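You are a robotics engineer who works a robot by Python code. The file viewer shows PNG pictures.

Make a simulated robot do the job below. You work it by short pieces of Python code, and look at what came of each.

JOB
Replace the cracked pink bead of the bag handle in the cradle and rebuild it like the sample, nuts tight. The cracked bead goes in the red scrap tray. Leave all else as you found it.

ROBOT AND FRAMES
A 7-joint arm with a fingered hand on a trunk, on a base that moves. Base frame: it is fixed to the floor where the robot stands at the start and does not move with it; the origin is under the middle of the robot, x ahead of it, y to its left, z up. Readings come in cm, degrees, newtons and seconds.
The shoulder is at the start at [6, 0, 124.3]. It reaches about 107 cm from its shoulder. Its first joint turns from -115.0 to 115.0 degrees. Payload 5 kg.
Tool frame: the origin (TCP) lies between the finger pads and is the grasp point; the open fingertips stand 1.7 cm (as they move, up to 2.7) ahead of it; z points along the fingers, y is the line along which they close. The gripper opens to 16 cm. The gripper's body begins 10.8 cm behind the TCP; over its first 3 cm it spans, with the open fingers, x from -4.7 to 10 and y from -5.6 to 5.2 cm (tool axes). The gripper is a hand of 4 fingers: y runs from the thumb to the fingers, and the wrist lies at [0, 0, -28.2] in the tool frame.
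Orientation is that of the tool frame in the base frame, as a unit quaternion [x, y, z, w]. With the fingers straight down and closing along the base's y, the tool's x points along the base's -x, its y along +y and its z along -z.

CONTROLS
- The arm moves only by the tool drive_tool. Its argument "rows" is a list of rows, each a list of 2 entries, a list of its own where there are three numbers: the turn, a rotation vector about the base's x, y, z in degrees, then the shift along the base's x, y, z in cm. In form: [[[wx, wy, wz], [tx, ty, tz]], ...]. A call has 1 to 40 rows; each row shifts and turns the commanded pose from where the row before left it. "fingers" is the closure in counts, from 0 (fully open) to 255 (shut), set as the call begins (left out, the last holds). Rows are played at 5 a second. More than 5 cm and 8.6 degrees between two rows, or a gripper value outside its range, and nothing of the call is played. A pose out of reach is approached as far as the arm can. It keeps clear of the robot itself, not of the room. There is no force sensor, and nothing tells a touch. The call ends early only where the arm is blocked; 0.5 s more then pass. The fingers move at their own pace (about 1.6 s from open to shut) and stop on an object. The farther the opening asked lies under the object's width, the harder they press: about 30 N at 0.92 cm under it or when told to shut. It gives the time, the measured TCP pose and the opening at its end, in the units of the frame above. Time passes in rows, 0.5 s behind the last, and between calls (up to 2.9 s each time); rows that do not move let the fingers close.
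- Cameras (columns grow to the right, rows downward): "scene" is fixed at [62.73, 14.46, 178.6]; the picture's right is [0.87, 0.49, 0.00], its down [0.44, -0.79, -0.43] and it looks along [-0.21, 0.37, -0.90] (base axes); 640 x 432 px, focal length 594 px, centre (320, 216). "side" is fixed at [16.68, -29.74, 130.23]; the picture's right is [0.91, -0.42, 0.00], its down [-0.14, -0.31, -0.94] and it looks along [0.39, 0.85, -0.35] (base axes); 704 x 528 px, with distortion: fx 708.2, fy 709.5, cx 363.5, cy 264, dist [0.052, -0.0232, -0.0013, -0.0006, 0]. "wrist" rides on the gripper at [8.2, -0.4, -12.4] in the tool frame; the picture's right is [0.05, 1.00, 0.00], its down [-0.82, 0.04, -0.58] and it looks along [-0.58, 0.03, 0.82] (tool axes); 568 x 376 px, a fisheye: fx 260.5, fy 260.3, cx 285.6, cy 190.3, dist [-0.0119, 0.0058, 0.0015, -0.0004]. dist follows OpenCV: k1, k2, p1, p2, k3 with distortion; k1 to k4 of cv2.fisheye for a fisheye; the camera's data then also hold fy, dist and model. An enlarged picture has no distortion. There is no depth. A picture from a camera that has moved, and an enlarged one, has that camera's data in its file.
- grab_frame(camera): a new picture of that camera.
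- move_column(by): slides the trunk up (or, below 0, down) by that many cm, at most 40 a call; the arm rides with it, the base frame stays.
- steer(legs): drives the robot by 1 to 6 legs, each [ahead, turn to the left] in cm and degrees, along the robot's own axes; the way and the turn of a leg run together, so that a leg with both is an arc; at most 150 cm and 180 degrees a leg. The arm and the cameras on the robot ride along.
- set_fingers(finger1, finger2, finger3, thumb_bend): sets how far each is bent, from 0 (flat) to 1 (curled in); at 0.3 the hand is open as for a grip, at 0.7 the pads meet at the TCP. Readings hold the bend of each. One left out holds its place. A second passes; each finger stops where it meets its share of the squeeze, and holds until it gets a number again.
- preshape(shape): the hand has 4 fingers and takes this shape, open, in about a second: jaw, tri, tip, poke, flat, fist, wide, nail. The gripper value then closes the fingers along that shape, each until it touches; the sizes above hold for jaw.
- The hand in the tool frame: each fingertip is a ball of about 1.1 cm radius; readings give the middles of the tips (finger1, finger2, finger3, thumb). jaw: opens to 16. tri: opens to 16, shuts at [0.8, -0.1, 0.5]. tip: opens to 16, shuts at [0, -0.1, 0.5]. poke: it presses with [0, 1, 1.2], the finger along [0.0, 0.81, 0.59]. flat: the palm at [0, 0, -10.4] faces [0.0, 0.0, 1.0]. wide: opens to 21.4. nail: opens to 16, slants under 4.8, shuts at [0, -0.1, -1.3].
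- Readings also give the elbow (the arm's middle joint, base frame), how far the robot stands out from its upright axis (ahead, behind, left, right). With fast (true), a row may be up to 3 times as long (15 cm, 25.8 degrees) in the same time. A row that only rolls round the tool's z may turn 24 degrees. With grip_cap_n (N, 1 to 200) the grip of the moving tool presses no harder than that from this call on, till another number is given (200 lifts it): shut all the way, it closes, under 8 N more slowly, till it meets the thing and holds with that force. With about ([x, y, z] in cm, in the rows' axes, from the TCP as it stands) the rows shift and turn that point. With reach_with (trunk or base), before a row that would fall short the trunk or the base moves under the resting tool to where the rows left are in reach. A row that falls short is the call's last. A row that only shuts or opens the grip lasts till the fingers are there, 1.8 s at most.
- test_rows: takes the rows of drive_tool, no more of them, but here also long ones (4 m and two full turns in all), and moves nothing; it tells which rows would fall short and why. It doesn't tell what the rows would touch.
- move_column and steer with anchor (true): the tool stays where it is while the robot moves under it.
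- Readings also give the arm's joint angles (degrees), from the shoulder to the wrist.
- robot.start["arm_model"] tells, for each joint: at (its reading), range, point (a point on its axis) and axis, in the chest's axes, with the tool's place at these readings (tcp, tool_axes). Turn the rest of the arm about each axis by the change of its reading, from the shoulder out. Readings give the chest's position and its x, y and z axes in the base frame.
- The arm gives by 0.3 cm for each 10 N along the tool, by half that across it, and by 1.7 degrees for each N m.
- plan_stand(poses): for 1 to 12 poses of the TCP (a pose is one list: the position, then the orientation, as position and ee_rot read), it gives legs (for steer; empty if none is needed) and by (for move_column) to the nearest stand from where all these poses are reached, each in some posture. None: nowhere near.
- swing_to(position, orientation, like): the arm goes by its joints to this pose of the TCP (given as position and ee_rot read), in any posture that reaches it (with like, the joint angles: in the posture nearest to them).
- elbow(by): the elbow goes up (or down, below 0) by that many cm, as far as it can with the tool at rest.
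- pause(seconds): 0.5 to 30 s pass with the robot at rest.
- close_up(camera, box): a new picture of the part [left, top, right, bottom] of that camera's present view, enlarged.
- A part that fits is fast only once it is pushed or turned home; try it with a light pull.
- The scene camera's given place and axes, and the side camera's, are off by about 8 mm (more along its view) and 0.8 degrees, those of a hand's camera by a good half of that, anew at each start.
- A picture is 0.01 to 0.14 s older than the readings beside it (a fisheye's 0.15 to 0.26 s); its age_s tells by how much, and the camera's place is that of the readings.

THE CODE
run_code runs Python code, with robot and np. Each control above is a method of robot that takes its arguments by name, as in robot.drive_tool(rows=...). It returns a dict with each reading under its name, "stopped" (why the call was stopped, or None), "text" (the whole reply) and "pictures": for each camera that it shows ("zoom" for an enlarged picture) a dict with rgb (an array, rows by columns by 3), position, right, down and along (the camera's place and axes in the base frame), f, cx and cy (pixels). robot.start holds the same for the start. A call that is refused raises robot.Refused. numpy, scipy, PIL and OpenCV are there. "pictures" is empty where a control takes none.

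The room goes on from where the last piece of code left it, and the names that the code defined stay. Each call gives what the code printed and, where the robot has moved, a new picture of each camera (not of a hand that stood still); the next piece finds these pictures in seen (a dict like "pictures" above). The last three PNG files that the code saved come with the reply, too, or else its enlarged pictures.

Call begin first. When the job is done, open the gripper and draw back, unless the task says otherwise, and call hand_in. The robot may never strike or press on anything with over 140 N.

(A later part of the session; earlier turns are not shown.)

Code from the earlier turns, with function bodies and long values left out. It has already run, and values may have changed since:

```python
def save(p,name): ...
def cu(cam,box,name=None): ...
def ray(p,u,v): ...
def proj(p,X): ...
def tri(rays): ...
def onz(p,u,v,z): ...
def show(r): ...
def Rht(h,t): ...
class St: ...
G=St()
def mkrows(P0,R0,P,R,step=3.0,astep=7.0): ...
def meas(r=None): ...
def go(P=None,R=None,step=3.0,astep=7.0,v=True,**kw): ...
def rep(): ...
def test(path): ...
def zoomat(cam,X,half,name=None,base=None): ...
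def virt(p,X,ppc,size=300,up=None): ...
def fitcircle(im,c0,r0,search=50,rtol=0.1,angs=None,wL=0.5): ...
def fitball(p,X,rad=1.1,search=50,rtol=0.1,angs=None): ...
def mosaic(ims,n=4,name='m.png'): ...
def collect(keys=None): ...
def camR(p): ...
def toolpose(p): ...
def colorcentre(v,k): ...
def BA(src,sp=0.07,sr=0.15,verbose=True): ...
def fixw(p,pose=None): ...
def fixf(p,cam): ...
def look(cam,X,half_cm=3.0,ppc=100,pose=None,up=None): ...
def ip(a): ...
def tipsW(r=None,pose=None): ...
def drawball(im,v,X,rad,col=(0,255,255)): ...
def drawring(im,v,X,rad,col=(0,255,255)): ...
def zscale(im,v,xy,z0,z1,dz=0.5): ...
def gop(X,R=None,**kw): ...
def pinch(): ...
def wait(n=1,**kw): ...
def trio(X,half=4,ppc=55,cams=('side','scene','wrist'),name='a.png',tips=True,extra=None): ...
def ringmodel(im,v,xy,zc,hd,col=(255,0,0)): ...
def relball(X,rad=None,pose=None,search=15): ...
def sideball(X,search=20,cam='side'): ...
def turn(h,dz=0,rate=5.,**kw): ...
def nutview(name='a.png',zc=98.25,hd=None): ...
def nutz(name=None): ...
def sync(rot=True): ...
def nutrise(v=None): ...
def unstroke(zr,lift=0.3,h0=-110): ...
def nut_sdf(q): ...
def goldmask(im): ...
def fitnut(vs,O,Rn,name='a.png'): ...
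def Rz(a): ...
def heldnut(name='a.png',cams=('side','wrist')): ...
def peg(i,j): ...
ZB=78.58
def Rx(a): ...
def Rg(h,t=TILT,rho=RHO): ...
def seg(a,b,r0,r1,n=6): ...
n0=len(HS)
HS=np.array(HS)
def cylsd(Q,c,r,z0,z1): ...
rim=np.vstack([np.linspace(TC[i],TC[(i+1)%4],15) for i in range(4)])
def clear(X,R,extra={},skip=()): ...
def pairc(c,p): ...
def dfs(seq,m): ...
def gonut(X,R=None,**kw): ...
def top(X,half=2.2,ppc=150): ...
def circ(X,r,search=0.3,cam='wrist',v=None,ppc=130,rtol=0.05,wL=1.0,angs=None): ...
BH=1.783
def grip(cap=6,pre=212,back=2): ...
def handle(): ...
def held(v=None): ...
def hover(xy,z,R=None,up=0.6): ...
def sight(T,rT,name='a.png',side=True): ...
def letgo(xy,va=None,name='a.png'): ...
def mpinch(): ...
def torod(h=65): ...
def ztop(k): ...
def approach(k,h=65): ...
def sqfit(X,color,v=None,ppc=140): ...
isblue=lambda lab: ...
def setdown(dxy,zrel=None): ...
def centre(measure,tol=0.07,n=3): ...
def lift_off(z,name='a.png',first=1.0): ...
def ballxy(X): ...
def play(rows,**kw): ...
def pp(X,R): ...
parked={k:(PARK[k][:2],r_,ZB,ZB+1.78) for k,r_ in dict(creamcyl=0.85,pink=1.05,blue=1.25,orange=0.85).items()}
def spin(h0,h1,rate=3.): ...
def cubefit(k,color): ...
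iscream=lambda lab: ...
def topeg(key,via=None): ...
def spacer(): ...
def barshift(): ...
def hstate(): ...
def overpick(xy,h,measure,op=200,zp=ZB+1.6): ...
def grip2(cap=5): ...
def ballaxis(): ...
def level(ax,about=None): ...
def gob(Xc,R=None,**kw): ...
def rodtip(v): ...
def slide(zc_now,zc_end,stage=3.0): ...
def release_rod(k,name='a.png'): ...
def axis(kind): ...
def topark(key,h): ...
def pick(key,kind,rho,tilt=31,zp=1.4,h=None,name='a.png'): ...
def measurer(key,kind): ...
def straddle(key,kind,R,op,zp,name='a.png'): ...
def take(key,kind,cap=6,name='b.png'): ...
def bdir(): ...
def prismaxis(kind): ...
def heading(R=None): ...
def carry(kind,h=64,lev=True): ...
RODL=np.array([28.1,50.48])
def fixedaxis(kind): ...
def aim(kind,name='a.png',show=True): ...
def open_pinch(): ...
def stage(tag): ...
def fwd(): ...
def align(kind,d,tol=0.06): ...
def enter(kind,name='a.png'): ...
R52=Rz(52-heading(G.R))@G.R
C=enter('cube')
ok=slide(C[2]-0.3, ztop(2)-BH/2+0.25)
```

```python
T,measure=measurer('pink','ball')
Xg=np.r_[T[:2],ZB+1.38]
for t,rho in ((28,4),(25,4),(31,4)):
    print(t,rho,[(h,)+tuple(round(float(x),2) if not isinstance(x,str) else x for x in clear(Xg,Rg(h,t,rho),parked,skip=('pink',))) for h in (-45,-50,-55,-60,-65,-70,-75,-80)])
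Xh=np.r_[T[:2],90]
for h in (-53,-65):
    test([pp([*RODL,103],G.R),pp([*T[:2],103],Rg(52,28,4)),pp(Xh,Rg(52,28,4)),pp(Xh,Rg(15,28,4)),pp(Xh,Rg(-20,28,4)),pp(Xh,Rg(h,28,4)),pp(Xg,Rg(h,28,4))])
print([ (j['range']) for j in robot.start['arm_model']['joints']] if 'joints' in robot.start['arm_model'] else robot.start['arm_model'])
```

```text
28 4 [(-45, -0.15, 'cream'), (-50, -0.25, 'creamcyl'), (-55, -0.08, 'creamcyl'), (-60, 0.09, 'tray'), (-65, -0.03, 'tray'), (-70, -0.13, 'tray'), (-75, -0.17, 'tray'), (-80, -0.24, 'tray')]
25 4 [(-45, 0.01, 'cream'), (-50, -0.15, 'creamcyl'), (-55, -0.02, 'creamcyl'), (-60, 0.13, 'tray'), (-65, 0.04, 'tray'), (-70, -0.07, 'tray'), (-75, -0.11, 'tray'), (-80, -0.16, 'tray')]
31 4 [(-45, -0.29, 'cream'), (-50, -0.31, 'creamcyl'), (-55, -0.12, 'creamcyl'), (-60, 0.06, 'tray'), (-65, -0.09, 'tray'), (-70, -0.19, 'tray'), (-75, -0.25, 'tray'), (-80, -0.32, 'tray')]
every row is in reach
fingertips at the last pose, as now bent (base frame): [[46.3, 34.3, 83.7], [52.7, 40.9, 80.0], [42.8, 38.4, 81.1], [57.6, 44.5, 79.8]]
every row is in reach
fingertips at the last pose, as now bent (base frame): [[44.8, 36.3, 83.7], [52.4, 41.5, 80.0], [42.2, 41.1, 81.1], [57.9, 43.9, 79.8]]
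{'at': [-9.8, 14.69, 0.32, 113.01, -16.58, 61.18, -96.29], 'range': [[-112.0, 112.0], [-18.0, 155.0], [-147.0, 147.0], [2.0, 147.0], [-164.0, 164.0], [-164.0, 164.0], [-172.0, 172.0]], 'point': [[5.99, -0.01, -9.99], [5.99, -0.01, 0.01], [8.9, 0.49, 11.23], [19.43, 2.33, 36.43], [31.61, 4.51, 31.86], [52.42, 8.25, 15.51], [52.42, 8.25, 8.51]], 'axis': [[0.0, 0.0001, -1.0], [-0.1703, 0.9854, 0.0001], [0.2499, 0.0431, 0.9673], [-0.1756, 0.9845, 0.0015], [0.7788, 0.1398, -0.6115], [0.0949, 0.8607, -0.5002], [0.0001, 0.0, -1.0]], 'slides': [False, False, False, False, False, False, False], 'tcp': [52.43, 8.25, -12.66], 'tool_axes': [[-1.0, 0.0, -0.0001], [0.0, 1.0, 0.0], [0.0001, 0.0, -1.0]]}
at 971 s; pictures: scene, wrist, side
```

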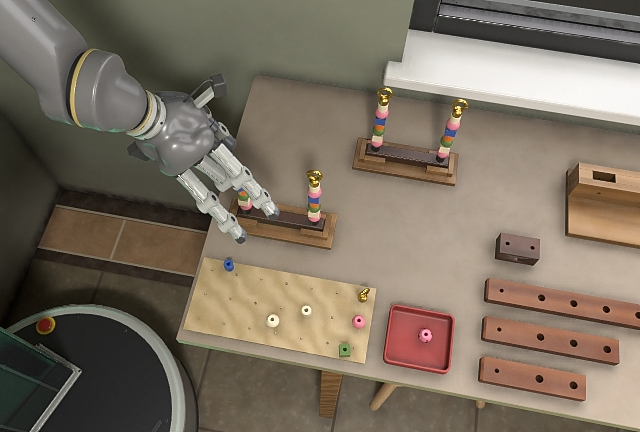

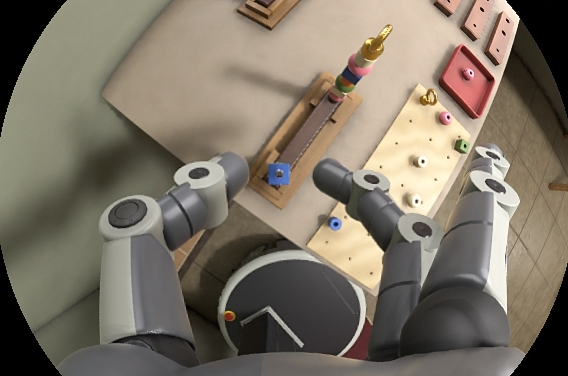

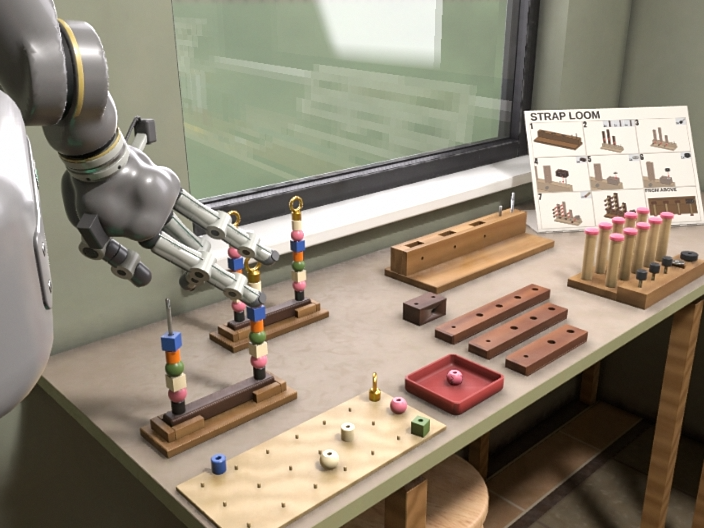

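```python
print(np.round(HS[:n0],2).tolist()); print(rim.mean(0))
gop([*pinch()[:2],103],step=1.5,v=False)
gop([*T[:2],103],Rg(52,26,3.3),step=2.5,v=False)
gop([*T[:2],91],step=2.5,v=False)
for h in (15,-20,-60): gop([*T[:2],91],Rg(h,26,3.3),astep=4,v=False)
wait(1,fingers=209); rep(); print(G.r['elbow'])
```

```text
[[0.0, 3.1, 0.58, 1.1], [0.0, 3.95, -0.41, 1.1], [0.0, 4.8, -1.4, 1.1], [-0.5, 4.8, -1.4, 1.15], [0.5, 4.8, -1.4, 1.15], [0.0, 4.8, -1.4, 1.2], [0.0, 5.2, -2.6, 1.27], [0.0, 5.6, -3.8, 1.33], [0.0, 6.0, -5.0, 1.4], [0.0, -3.3, 0.4, 1.3], [0.0, -3.8, -0.75, 1.3], [0.0, -4.3, -1.9, 1.3], [-0.6, -4.3, -1.9, 1.4], [0.6, -4.3, -1.9, 1.4], [0.0, -4.3, -1.9, 1.4], [0.0, -5.03, -2.93, 1.57], [0.0, -5.77, -3.97, 1.73], [0.0, -6.5, -5.0, 1.9], [0.0, 2.0, 0.58, 1.1], [0.0, 2.85, -0.41, 1.1], [0.0, 3.7, -1.4, 1.1], [-0.5, 3.7, -1.4, 1.15], [0.5, 3.7, -1.4, 1.15], [0.0, 3.7, -1.4, 1.2], [0.0, 4.47, -2.6, 1.27], [0.0, 5.23, -3.8, 1.33], [0.0, 6.0, -5.0, 1.4], [0.0, -2.2, 0.4, 1.3], [0.0, -2.7, -0.75, 1.3], [0.0, -3.2, -1.9, 1.3], [-0.6, -3.2, -1.9, 1.4], [0.6, -3.2, -1.9, 1.4], [0.0, -3.2, -1.9, 1.4], [0.0, -4.3, -2.93, 1.57], [0.0, -5.4, -3.97, 1.73], [0.0, -6.5, -5.0, 1.9]]
[65.39 45.16 80.13]
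t 984.4 P [55.1  42.79 91.4 ] err [ 0.06 -0.12 -0.05] rerr [-0.17  0.15 -0.26] w 2.83 tips [0.02, 2.34, 0.58] [0.04, -2.69, 0.4] q [-45.8, 78.3, 10.2, 55.0, 164.9, -77.4, 63.1]
[32.46, 28.03, 140.48]
at 984 s; pictures: scene, wrist, side
```

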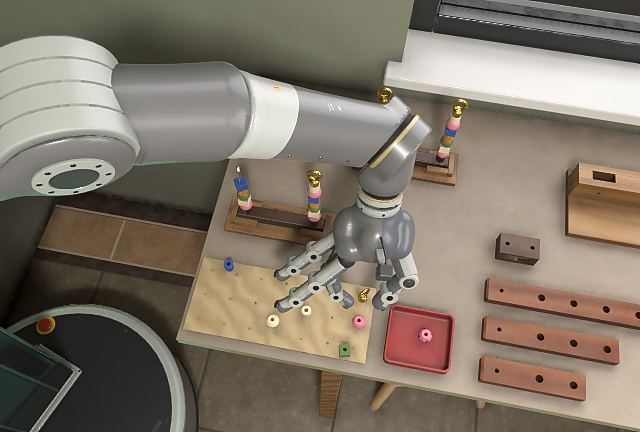

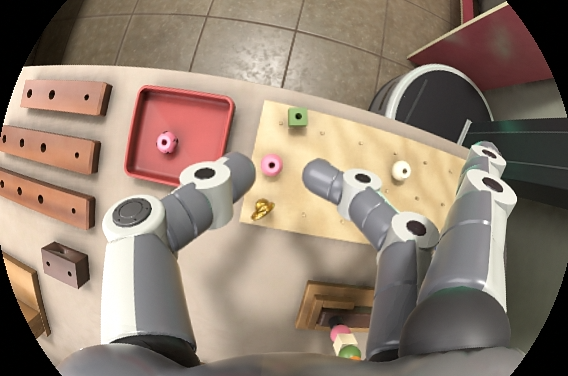

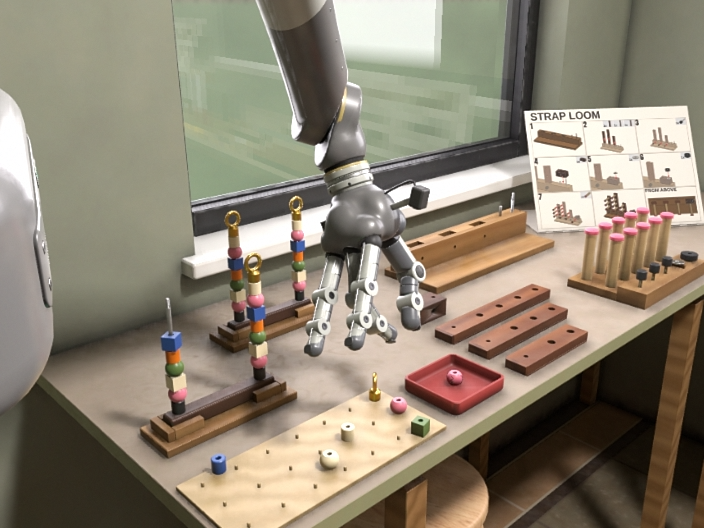

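```python
R=Rg(-60,26,3.3)
gop([*T[:2],ZB+6],R,step=1.0,v=False); wait(1); rep(); print(sync())
c=measure(); print(c,T)
gop([*c[:2],ZB+3.2],R,step=0.5,v=False); wait(1); rep(); print(measure()-pinch(),G.r['elbow'])
v0=top([*T[:2],ZB],5,55); im=v0['rgb'].copy()
for r in (1,2,3,4,5): drawring(im,v0,[*T[:2],ZB],r)
vb=look('side',T-[0,0,0.9],5,55); mosaic([im,vb['rgb']],2,'a.png')
```

```text
t 986.5 P [55.1  42.74 84.97] err [ 0.06 -0.17 -0.06] rerr [-0.27  0.2  -0.28] w 2.73 tips [-0.08, 2.51, 0.68] [0.04, -2.69, 0.4] q [-41.4, 89.0, 22.8, 46.0, 151.6, -81.5, 68.3]
(array([ 0.02, -0.15, -0.06]), array([-0.26,  0.15, -0.25]))
[55.36 42.66 79.47] [55.16 42.73 80.36]
t 988.4 P [55.26 42.8  82.17] err [ 0.03 -0.04 -0.06] rerr [-0.27  0.2  -0.28] w 2.73 tips [-0.08, 2.51, 0.68] [0.04, -2.69, 0.4] q [-39.8, 94.7, 30.4, 40.4, 144.4, -84.7, 69.7]
[-0.01  0.06 -2.31] [33.93, 25.65, 129.39]
at 988 s; pictures: scene, wrist, side, a.png
```

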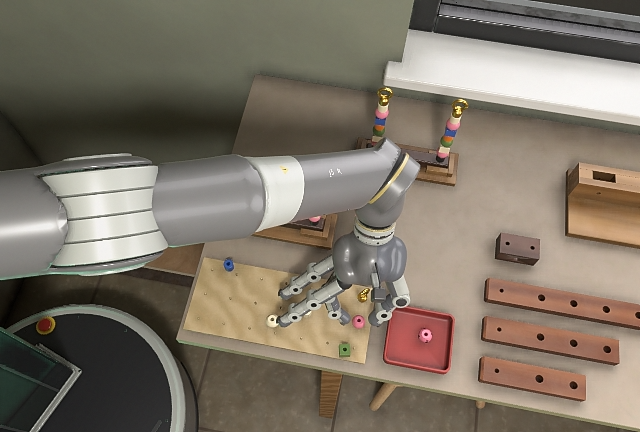

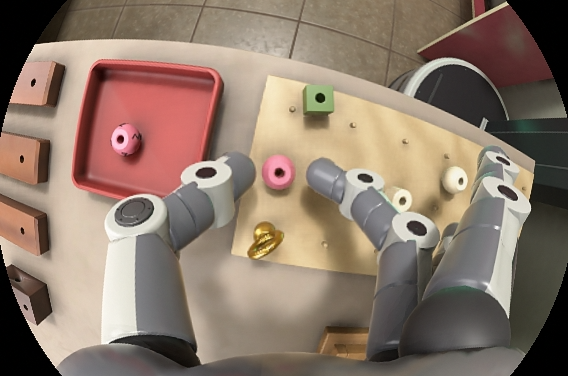

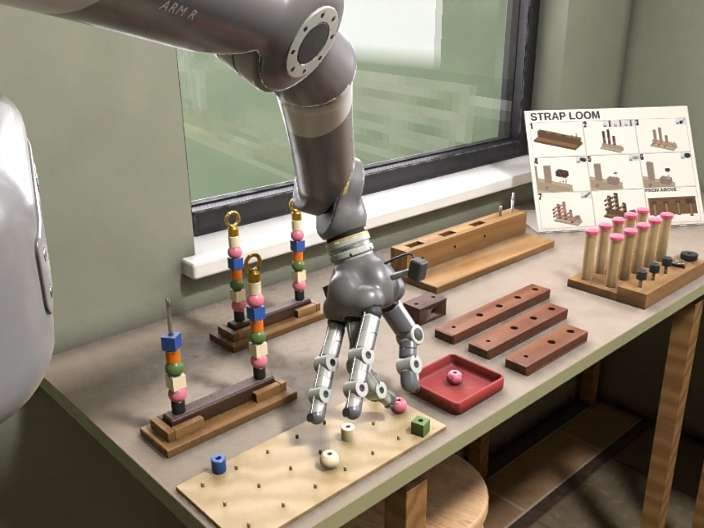

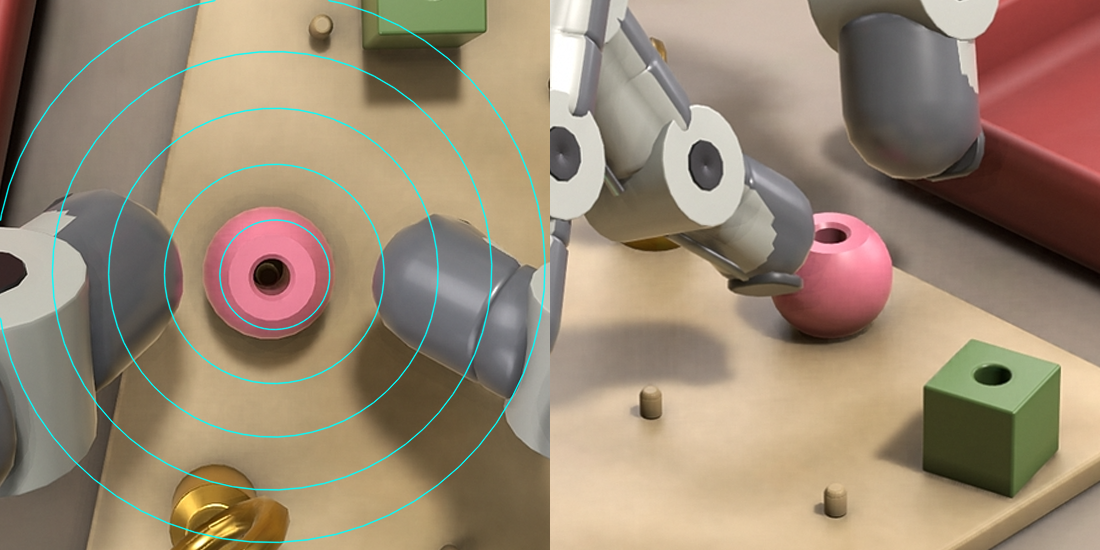

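```python
R=Rg(-68,26,3.5)
gop(pinch(),R,astep=2,v=False); wait(1); sync(); centre(measure,tol=0.07)
go(G.P+[0,0,-0.9],step=0.2,v=False); wait(1); centre(measure,tol=0.07)
m=mpinch(); go(G.P+[0,0,ZB+1.55-m[2]],step=0.15,v=False); wait(1); rep()
print('off',(measure()-pinch())[:2],'height',round(mpinch()[2]-ZB,2))
v0=top(T,2.5,100); vb=look('side',T-[0,0,0.5],4,62.5); mosaic([v0['rgb'],vb['rgb']],2,'a.png')
```

```text
off [0.04 0.06]; off [-0.05 -0.04]; 
off [-0.06  0.12]; off [ 0.01 -0.02]; 
t 995.1 P [55.24 42.95 80.81] err [-0.   -0.05  0.31] rerr [-0.16  0.06 -0.13] w 2.73 tips [-0.08, 2.51, 0.68] [0.04, -2.69, 0.4] q [-42.7, 105.3, 40.5, 20.2, 143.5, -95.3, 72.1]
off [-0.07 -0.01] height 1.74
at 995 s; pictures: scene, wrist, side, a.png
```

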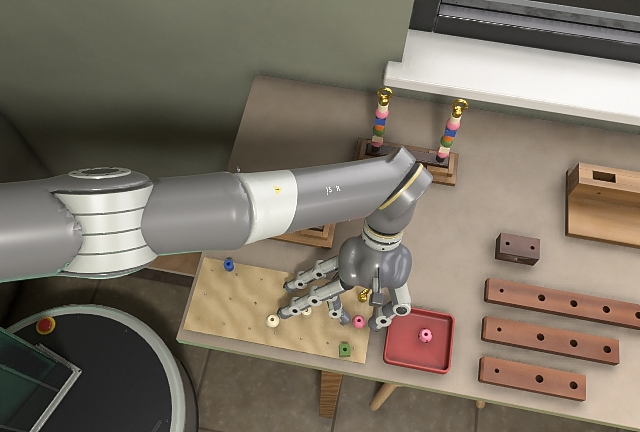

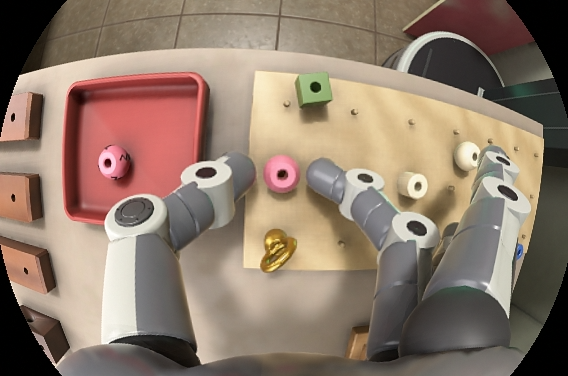

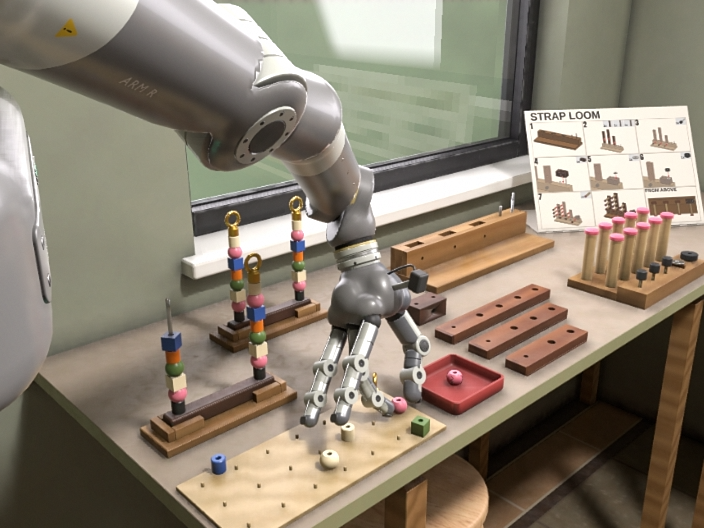

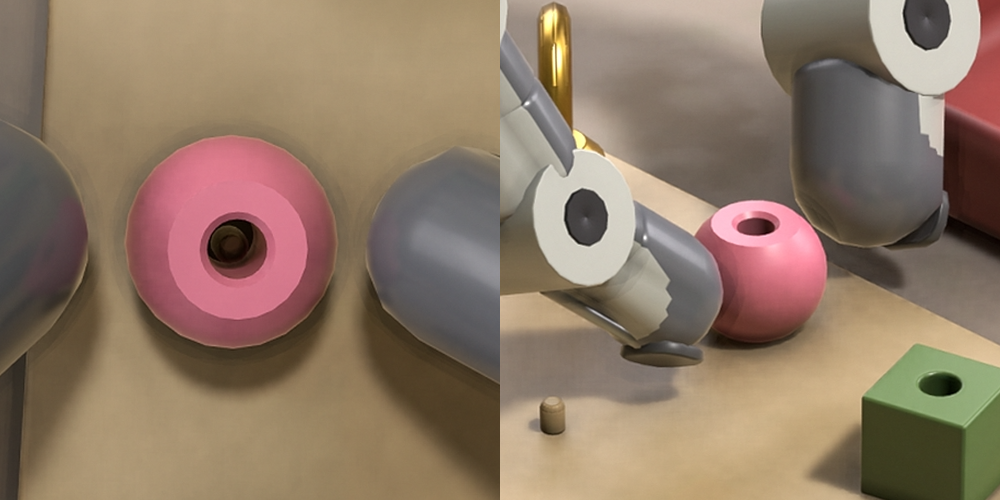

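```python
go(G.P+[0,0,3.5],step=0.5,v=False); wait(1); rep()
G.r=robot.move_column(by=-5,anchor=True); print(G.r['text'][:300]); wait(1); rep(); print(sync(),G.r['elbow'])
```

```text
t 997.1 P [55.28 43.02 84.24] err [0.04 0.02 0.24] rerr [-0.18  0.07 -0.04] w 2.73 tips [-0.08, 2.51, 0.68] [0.04, -2.69, 0.4] q [-38.3, 97.5, 39.7, 34.2, 142.8, -94.2, 77.1]
t: 998.6
position: [55.25, 42.97, 84.26]
ee_rot: [0.803, -0.55, 0.17, 0.153]
gripper_width: 2.73
shape: tip
bend: [0.01, 0.63, 0.01, 0.63]
fingertips: [[3.02, 12.5, -1.48], [-0.08, 2.51, 0.68], [-3.0, 12.48, -1.55], [0.04, -2.69, 0.4]]
joint angles: [-35.1, 90.0, 40.2, 44.4, 143.7, -95.8, 80.9]
elbo
t 998.8 P [55.25 42.99 84.24] err [ 0.01 -0.01  0.24] rerr [-0.27  0.14 -0.05] w 2.73 tips [-0.08, 2.51, 0.68] [0.04, -2.69, 0.4] q [-35.1, 90.0, 40.2, 44.3, 143.8, -95.8, 80.9]
(array([-0.01, -0.06,  0.26]), array([-0.25,  0.11, -0.09])) [36.6, 24.19, 128.35]
at 999 s; pictures: scene, wrist, side
```

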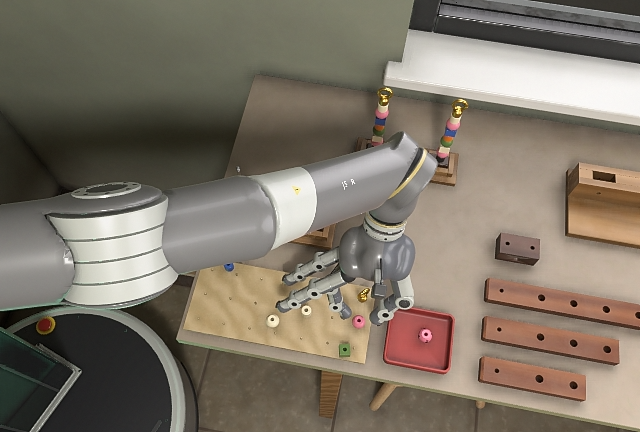

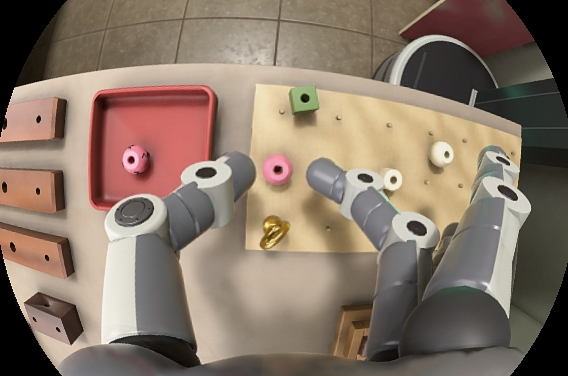

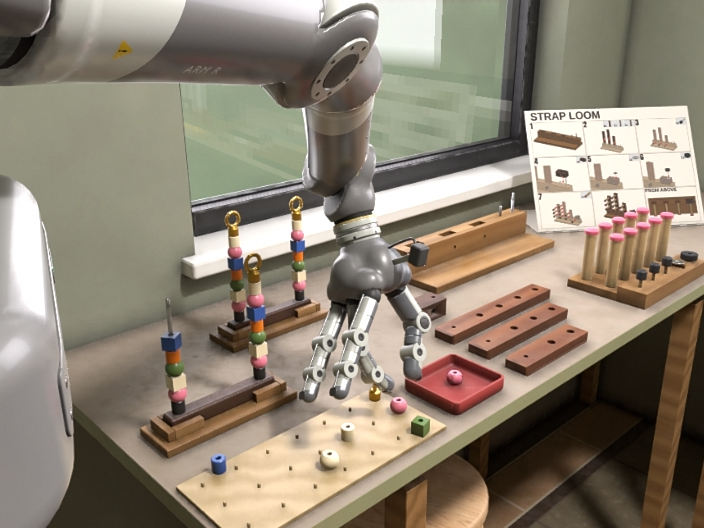

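```python
c=measure(); gop([*c[:2],ZB+2.9],step=0.4,v=False); wait(1); centre(measure,tol=0.07)
go(G.P+[0,0,-0.7],step=0.2,v=False); wait(1); centre(measure,tol=0.07)
m=mpinch(); go(G.P+[0,0,ZB+1.55-m[2]],step=0.15,v=False); wait(1); rep()
m=mpinch(); print(m[2]-ZB)
if m[2]-ZB>1.46: go(G.P+[0,0,ZB+1.41-m[2]],step=0.08,v=False); wait(1); rep()
print('off',(measure()-pinch())[:2],'height',round(mpinch()[2]-ZB,2))
v0=top(T,2.5,100); vb=look('side',T-[0,0,0.5],4,62.5); mosaic([v0['rgb'],vb['rgb']],2,'a.png')
```

```text
off [-0.04 -0.  ]; 
off [-0.05 -0.09]; off [-0.03  0.05]; 
t 1004.1 P [55.25 42.76 80.51] err [ 0.08 -0.12 -0.13] rerr [-0.18  0.07 -0.04] w 2.73 tips [-0.08, 2.51, 0.68] [0.04, -2.69, 0.4] q [-36.9, 94.9, 39.8, 38.3, 142.6, -94.3, 78.6]
1.4771358803191958
t 1004.7 P [55.25 42.77 80.52] err [ 0.08 -0.11 -0.06] rerr [-0.18  0.07 -0.04] w 2.73 tips [-0.08, 2.51, 0.68] [0.04, -2.69, 0.4] q [-36.9, 94.9, 39.8, 38.4, 142.6, -94.3, 78.6]
off [-0.03  0.09] height 1.48
at 1005 s; pictures: scene, wrist, side, a.png
```

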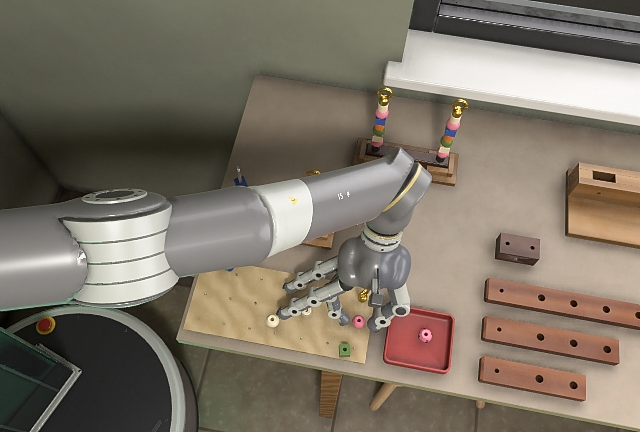

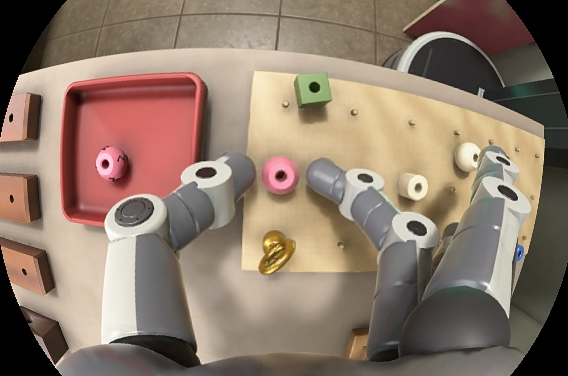

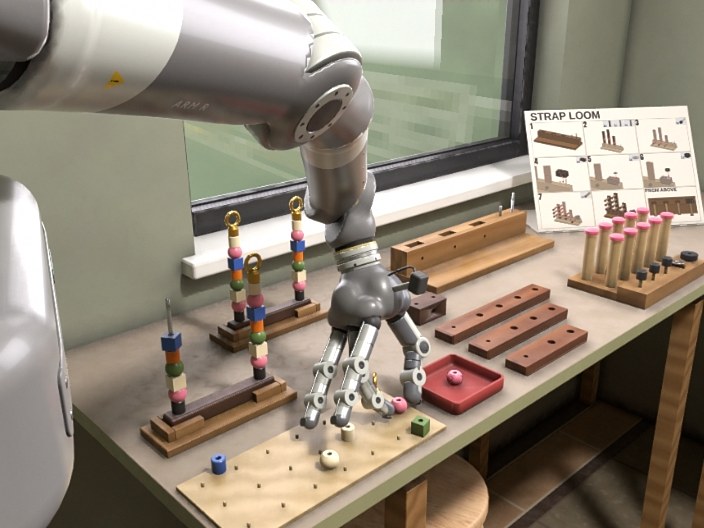

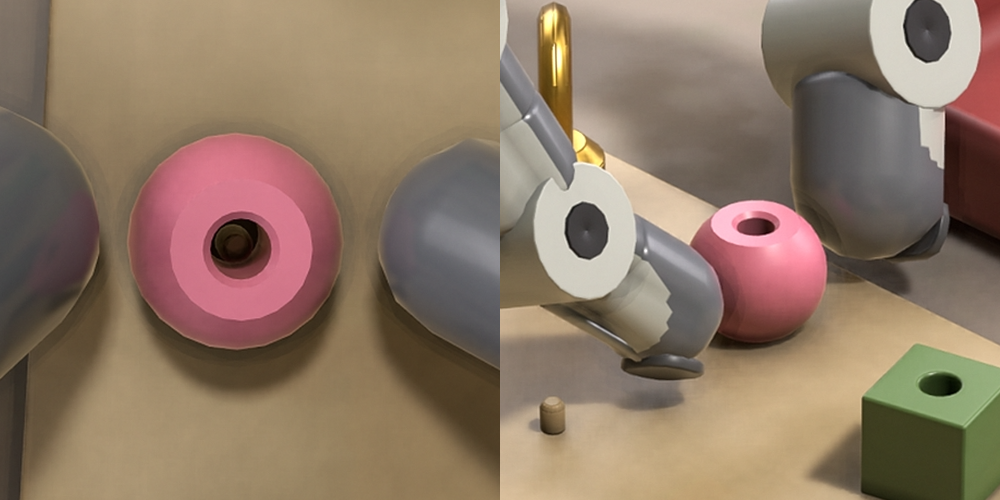

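```python
ims=[stage('open')]
f=relball(T-[0,0,BH/2]); dz=f['X'][2]-pinch()[2]; print(dz)
if dz<-0.56: go(G.P+[0,0,-0.08],v=False); wait(1); ims.append(stage('lower'))
wait(3,fingers=255,grip_cap_n=6); print(G.r['fingertips'])
G.r=robot.set_fingers(finger1=0.0,finger3=0.0); ims.append(stage('grip'))
mosaic(ims,len(ims),'a.png')
```

```text
open h 1.48 C-pinch [-0.03  0.1  -0.68] tips [-0.08, 2.51, 0.68] [0.04, -2.69, 0.4] w 2.73 [0.01, 0.63, 0.01, 0.63]
-0.6981284414752622
lower h 1.46 C-pinch [-0.04  0.08 -0.57] tips [0.0, 2.51, 0.65] [0.04, -2.69, 0.4] w 2.74 [0.01, 0.63, 0.01, 0.63]
[[2.95, 11.06, -0.37], [-0.01, 1.93, 0.59], [-3.0, 11.11, -0.42], [-0.01, -2.12, 0.38]]
grip h 1.43 C-pinch [-0.06  0.07 -0.55] tips [-0.01, 1.93, 0.59] [-0.01, -2.12, 0.38] w 12.89 [0.07, 0.66, 0.08, 0.66]
at 1008 s; pictures: scene, wrist, side, a.png
```

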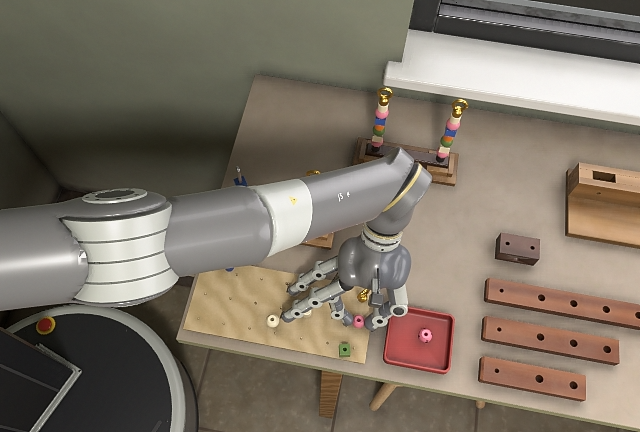

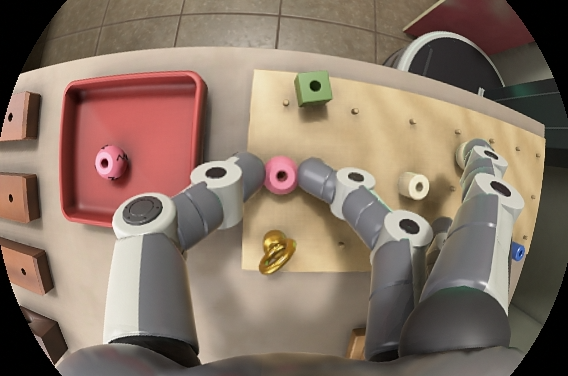

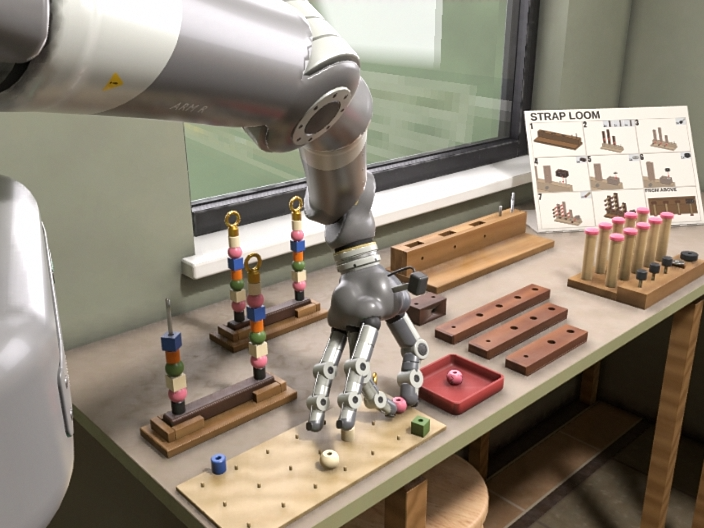

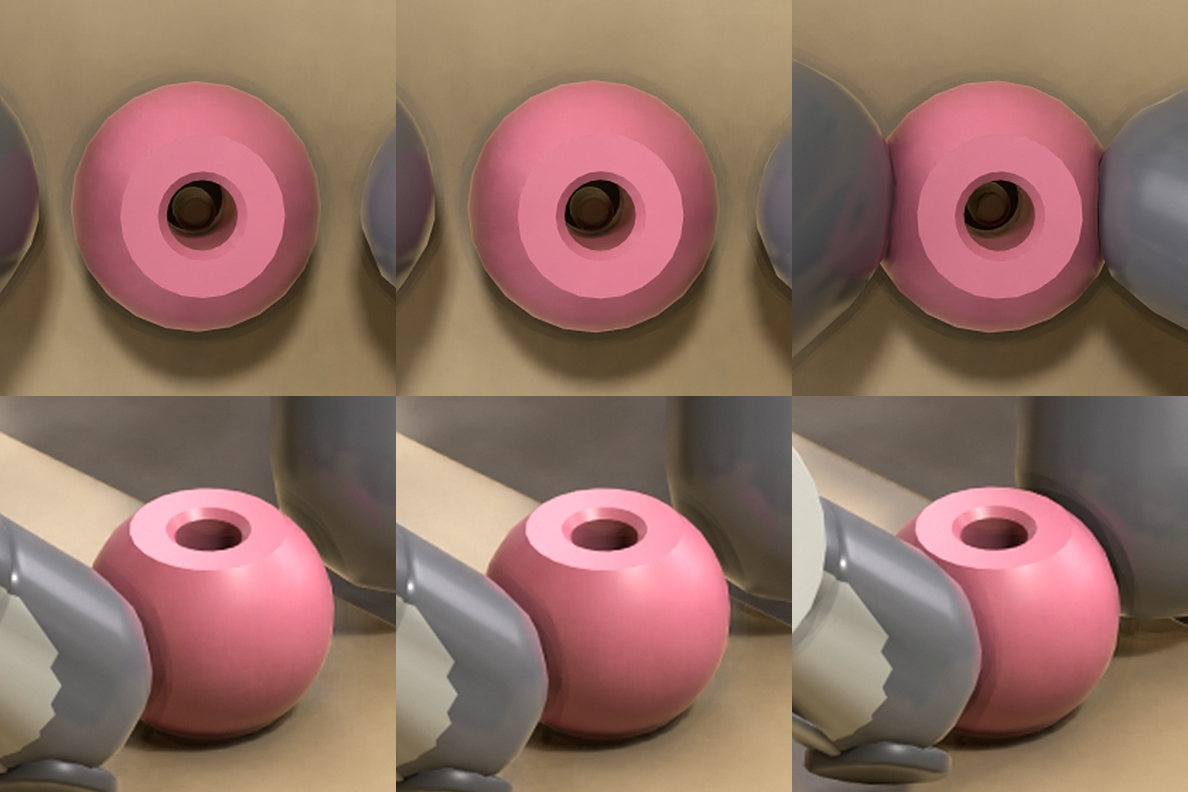

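```python
ims=[]
go(G.P+[0,0,0.4],step=0.2,v=False); ims.append(stage('up.4'))
go(G.P+[0,0,0.35],step=0.18,v=False); ims.append(stage('up.75'))
wait(10); ims.append(stage('wait'))
mosaic(ims,3,'a.png')
```

```text
up.4 h 1.77 C-pinch [-0.07  0.06 -0.57] tips [-0.01, 1.93, 0.59] [-0.01, -2.12, 0.38] w 13.02 [0.06, 0.66, 0.07, 0.66]
up.75 h 2.12 C-pinch [-0.07  0.06 -0.57] tips [-0.01, 1.93, 0.59] [-0.01, -2.12, 0.38] w 13.02 [0.06, 0.66, 0.07, 0.66]
wait h 2.08 C-pinch [-0.07  0.06 -0.57] tips [-0.01, 1.93, 0.59] [-0.01, -2.12, 0.38] w 13.02 [0.06, 0.66, 0.07, 0.66]
at 1011 s; pictures: scene, wrist, side, a.png
```

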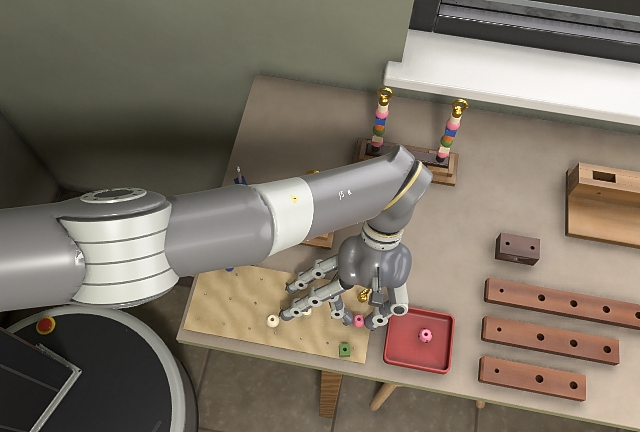

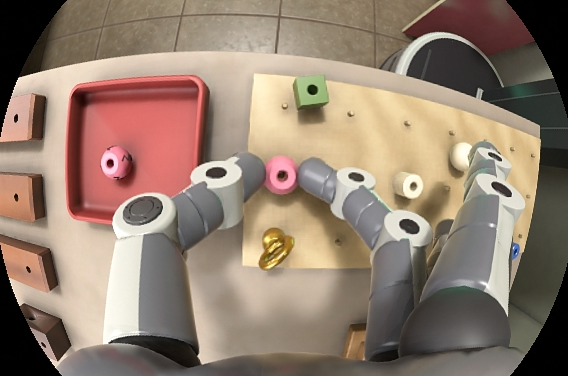

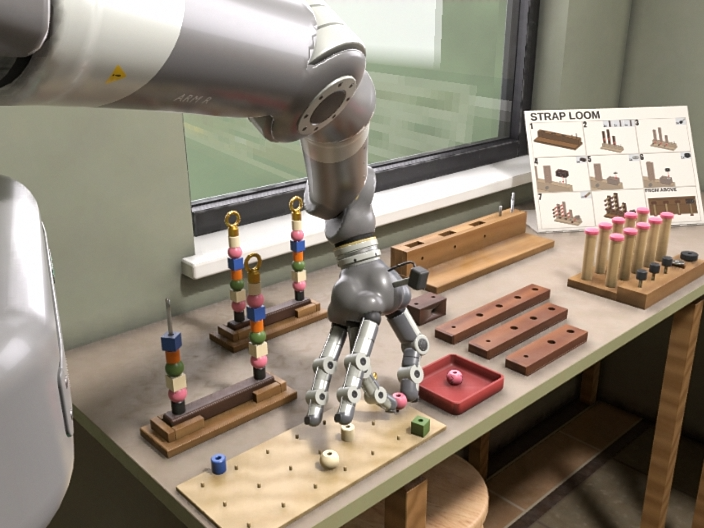

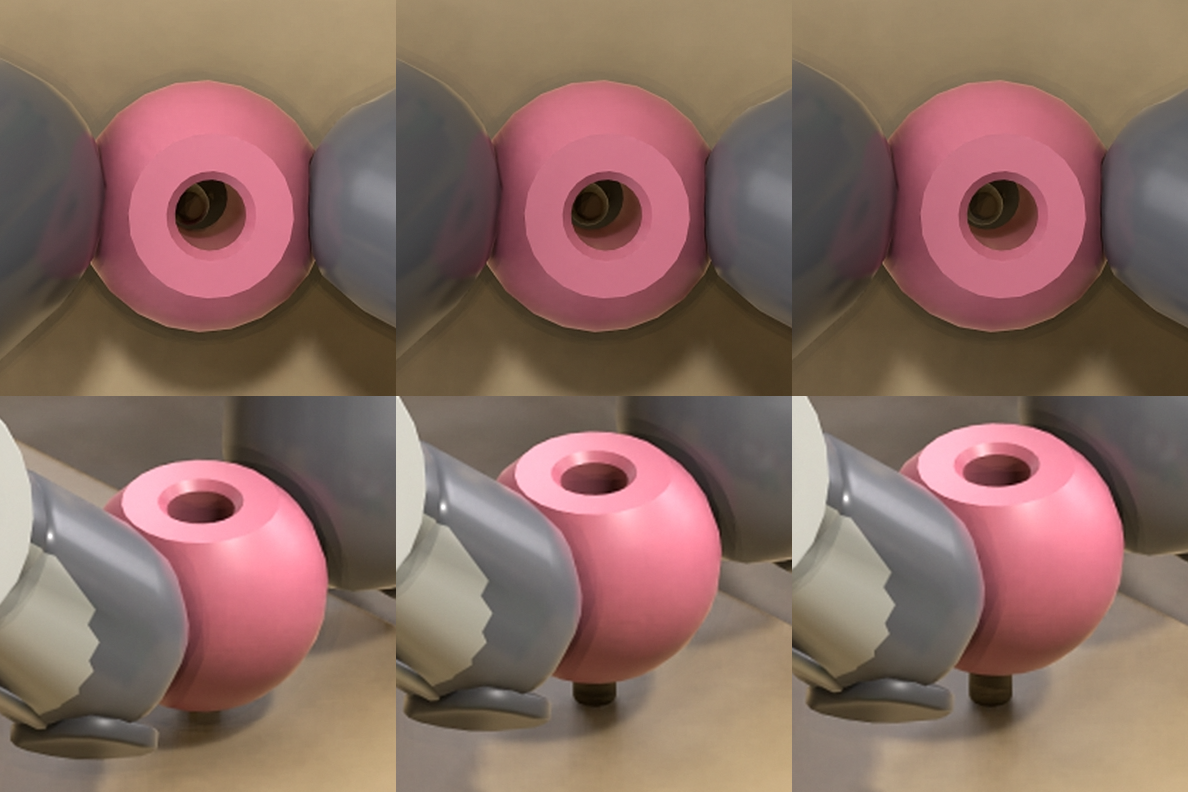

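```python
del parked['pink']
gop([*pinch()[:2],86],step=0.7,v=False)
G.r=robot.move_column(by=5); G.P=G.P+[0,0,5]; wait(1); rep(); sync()
R0=G.R.copy(); h0=heading(R0); X=pinch(); print(h0)
test([pp(X,Rz(h-h0)@R0) for h in (-45,-20,15,40,64)])
for h in (-45,-20,15,40,64): gop(X,Rz(h-h0)@R0,astep=3.5,v=False)
wait(1); rep(); print(G.r['elbow'],G.r.get('chest'))
C,ax,q,v=axis('ball'); print('centre-pinch',C-pinch(),'axis',ax,q)
```

```text
t 1014.6 P [55.07 42.96 91.22] err [-0.1   0.08 -0.23] rerr [-0.16  0.06 -0.13] w 13.02 tips [-0.01, 1.93, 0.59] [-0.01, -2.12, 0.38] q [-34.0, 87.6, 41.0, 47.2, 144.0, -96.8, 82.2]
-69.53584235334893
every row is in reach
fingertips at the last pose, as now bent (base frame): [[66.8, 39.3, 94.3], [57.1, 41.9, 90.9], [64.6, 34.4, 91.7], [53.4, 43.6, 90.8]]
t 1025.2 P [55.08 42.63 91.35] err [-0.07  0.07  0.06] rerr [ 0.04 -0.34 -0.22] w 13.01 tips [-0.01, 1.93, 0.59] [-0.01, -2.12, 0.38] q [-2.9, 73.5, 43.5, 99.0, 76.6, -27.8, -29.2]
[43.65, 4.7, 144.54] None
centre-pinch [ 0.02 -0.09 -0.63] axis [ 0.01 -0.01  1.  ] (np.float64(0.72), np.float64(0.98))
at 1025 s; pictures: scene, wrist, side, 1913_zoom.png
```

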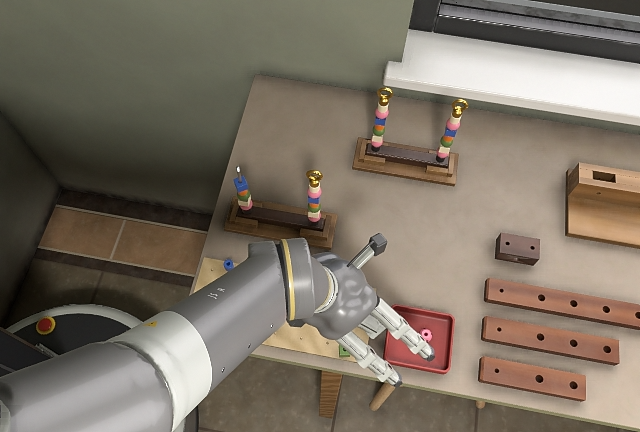

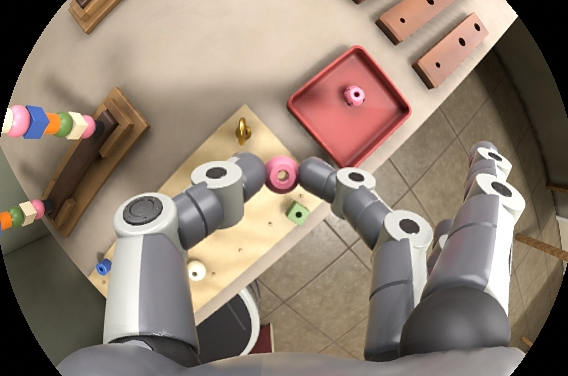

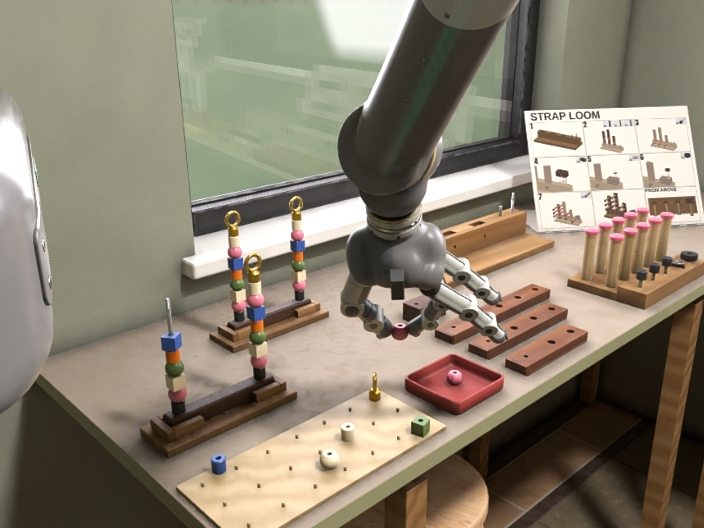

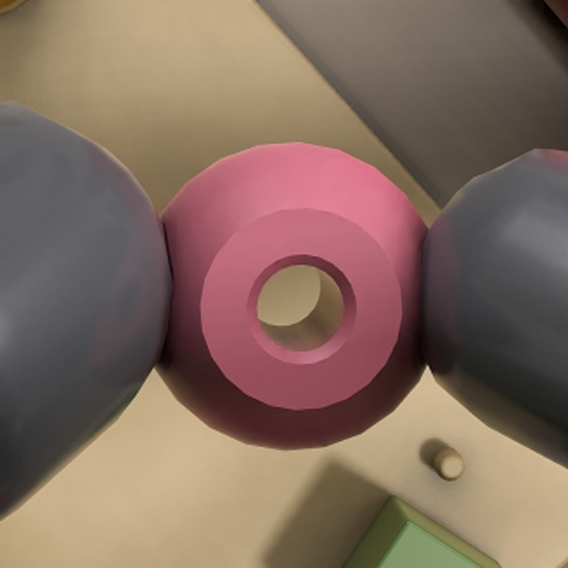

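```python
G.r=robot.elbow(by=25); print(G.r['elbow'],G.r['joint angles']); wait(1); rep(); sync()
R=G.R.copy()
test([pp([*pinch()[:2],103],R),pp([*RODL,102.8],R),pp([*RODL,93.5],R)])
```

```text
[38.45, 15.81, 151.29] [-24.6, 61.7, 15.4, 99.2, 23.1, -4.8, 33.7]
t 1027.7 P [55.07 42.61 91.37] err [-0.08  0.05  0.08] rerr [ 0.05 -0.31 -0.37] w 13.01 tips [-0.01, 1.93, 0.59] [-0.01, -2.12, 0.38] q [-24.6, 61.7, 15.4, 99.2, 23.3, -4.8, 33.5]
every row is in reach
fingertips at the last pose, as now bent (base frame): [[39.7, 47.0, 97.0], [29.9, 49.6, 93.5], [37.4, 42.1, 94.3], [26.3, 51.3, 93.5]]
at 1028 s; pictures: scene, wrist, side
```

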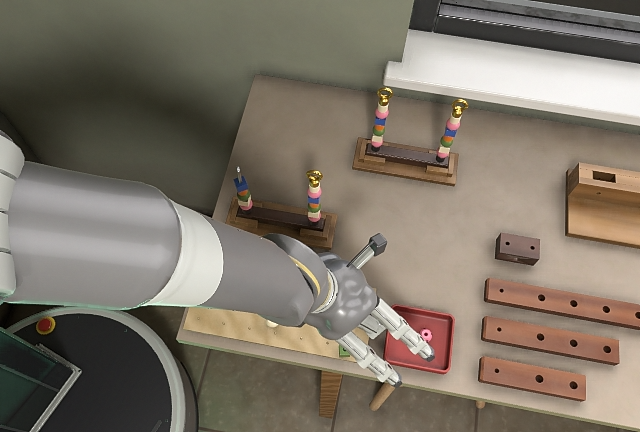

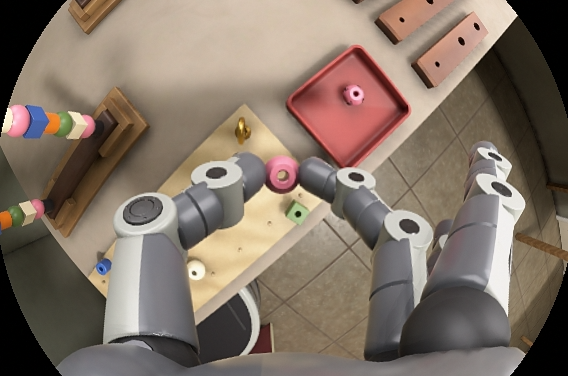

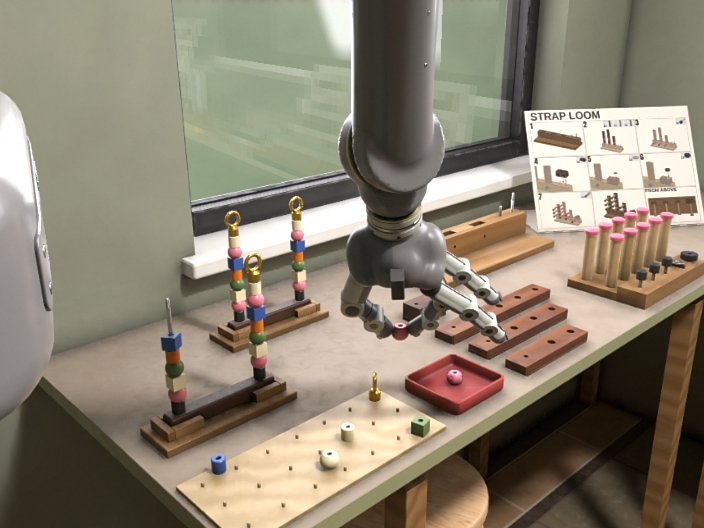

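```python
d,qq,bot=carry('ball',h=64); rep(); print(G.r['elbow'])
```

```text
axis [ 0.01 -0.01  1.  ] (np.float64(0.73), np.float64(0.97))
t 1037.4 P [27.85 50.42 99.22] err [-0.15  0.06 -0.1 ] rerr [ 0.05 -0.31 -0.37] w 13.01 tips [-0.01, 1.93, 0.59] [-0.01, -2.12, 0.38] q [-62.3, 43.7, 7.7, 122.9, 42.6, -18.4, 57.6]
bottom [28.08 50.5  97.32] axis [ 0.02 -0.02  1.  ] (np.float64(0.72), np.float64(0.97)) tip [28.19 50.33] 0.147 0.84 miss [ 0.11 -0.18]
t 1037.6 P [27.84 50.4  99.23] err [-0.16  0.04 -0.09] rerr [ 0.05 -0.31 -0.37] w 13.01 tips [-0.01, 1.93, 0.59] [-0.01, -2.12, 0.38] q [-62.3, 43.6, 7.7, 122.9, 42.6, -18.3, 57.6]
[19.18, 26.36, 161.8]
at 1038 s; pictures: scene, wrist, side, a.png
```

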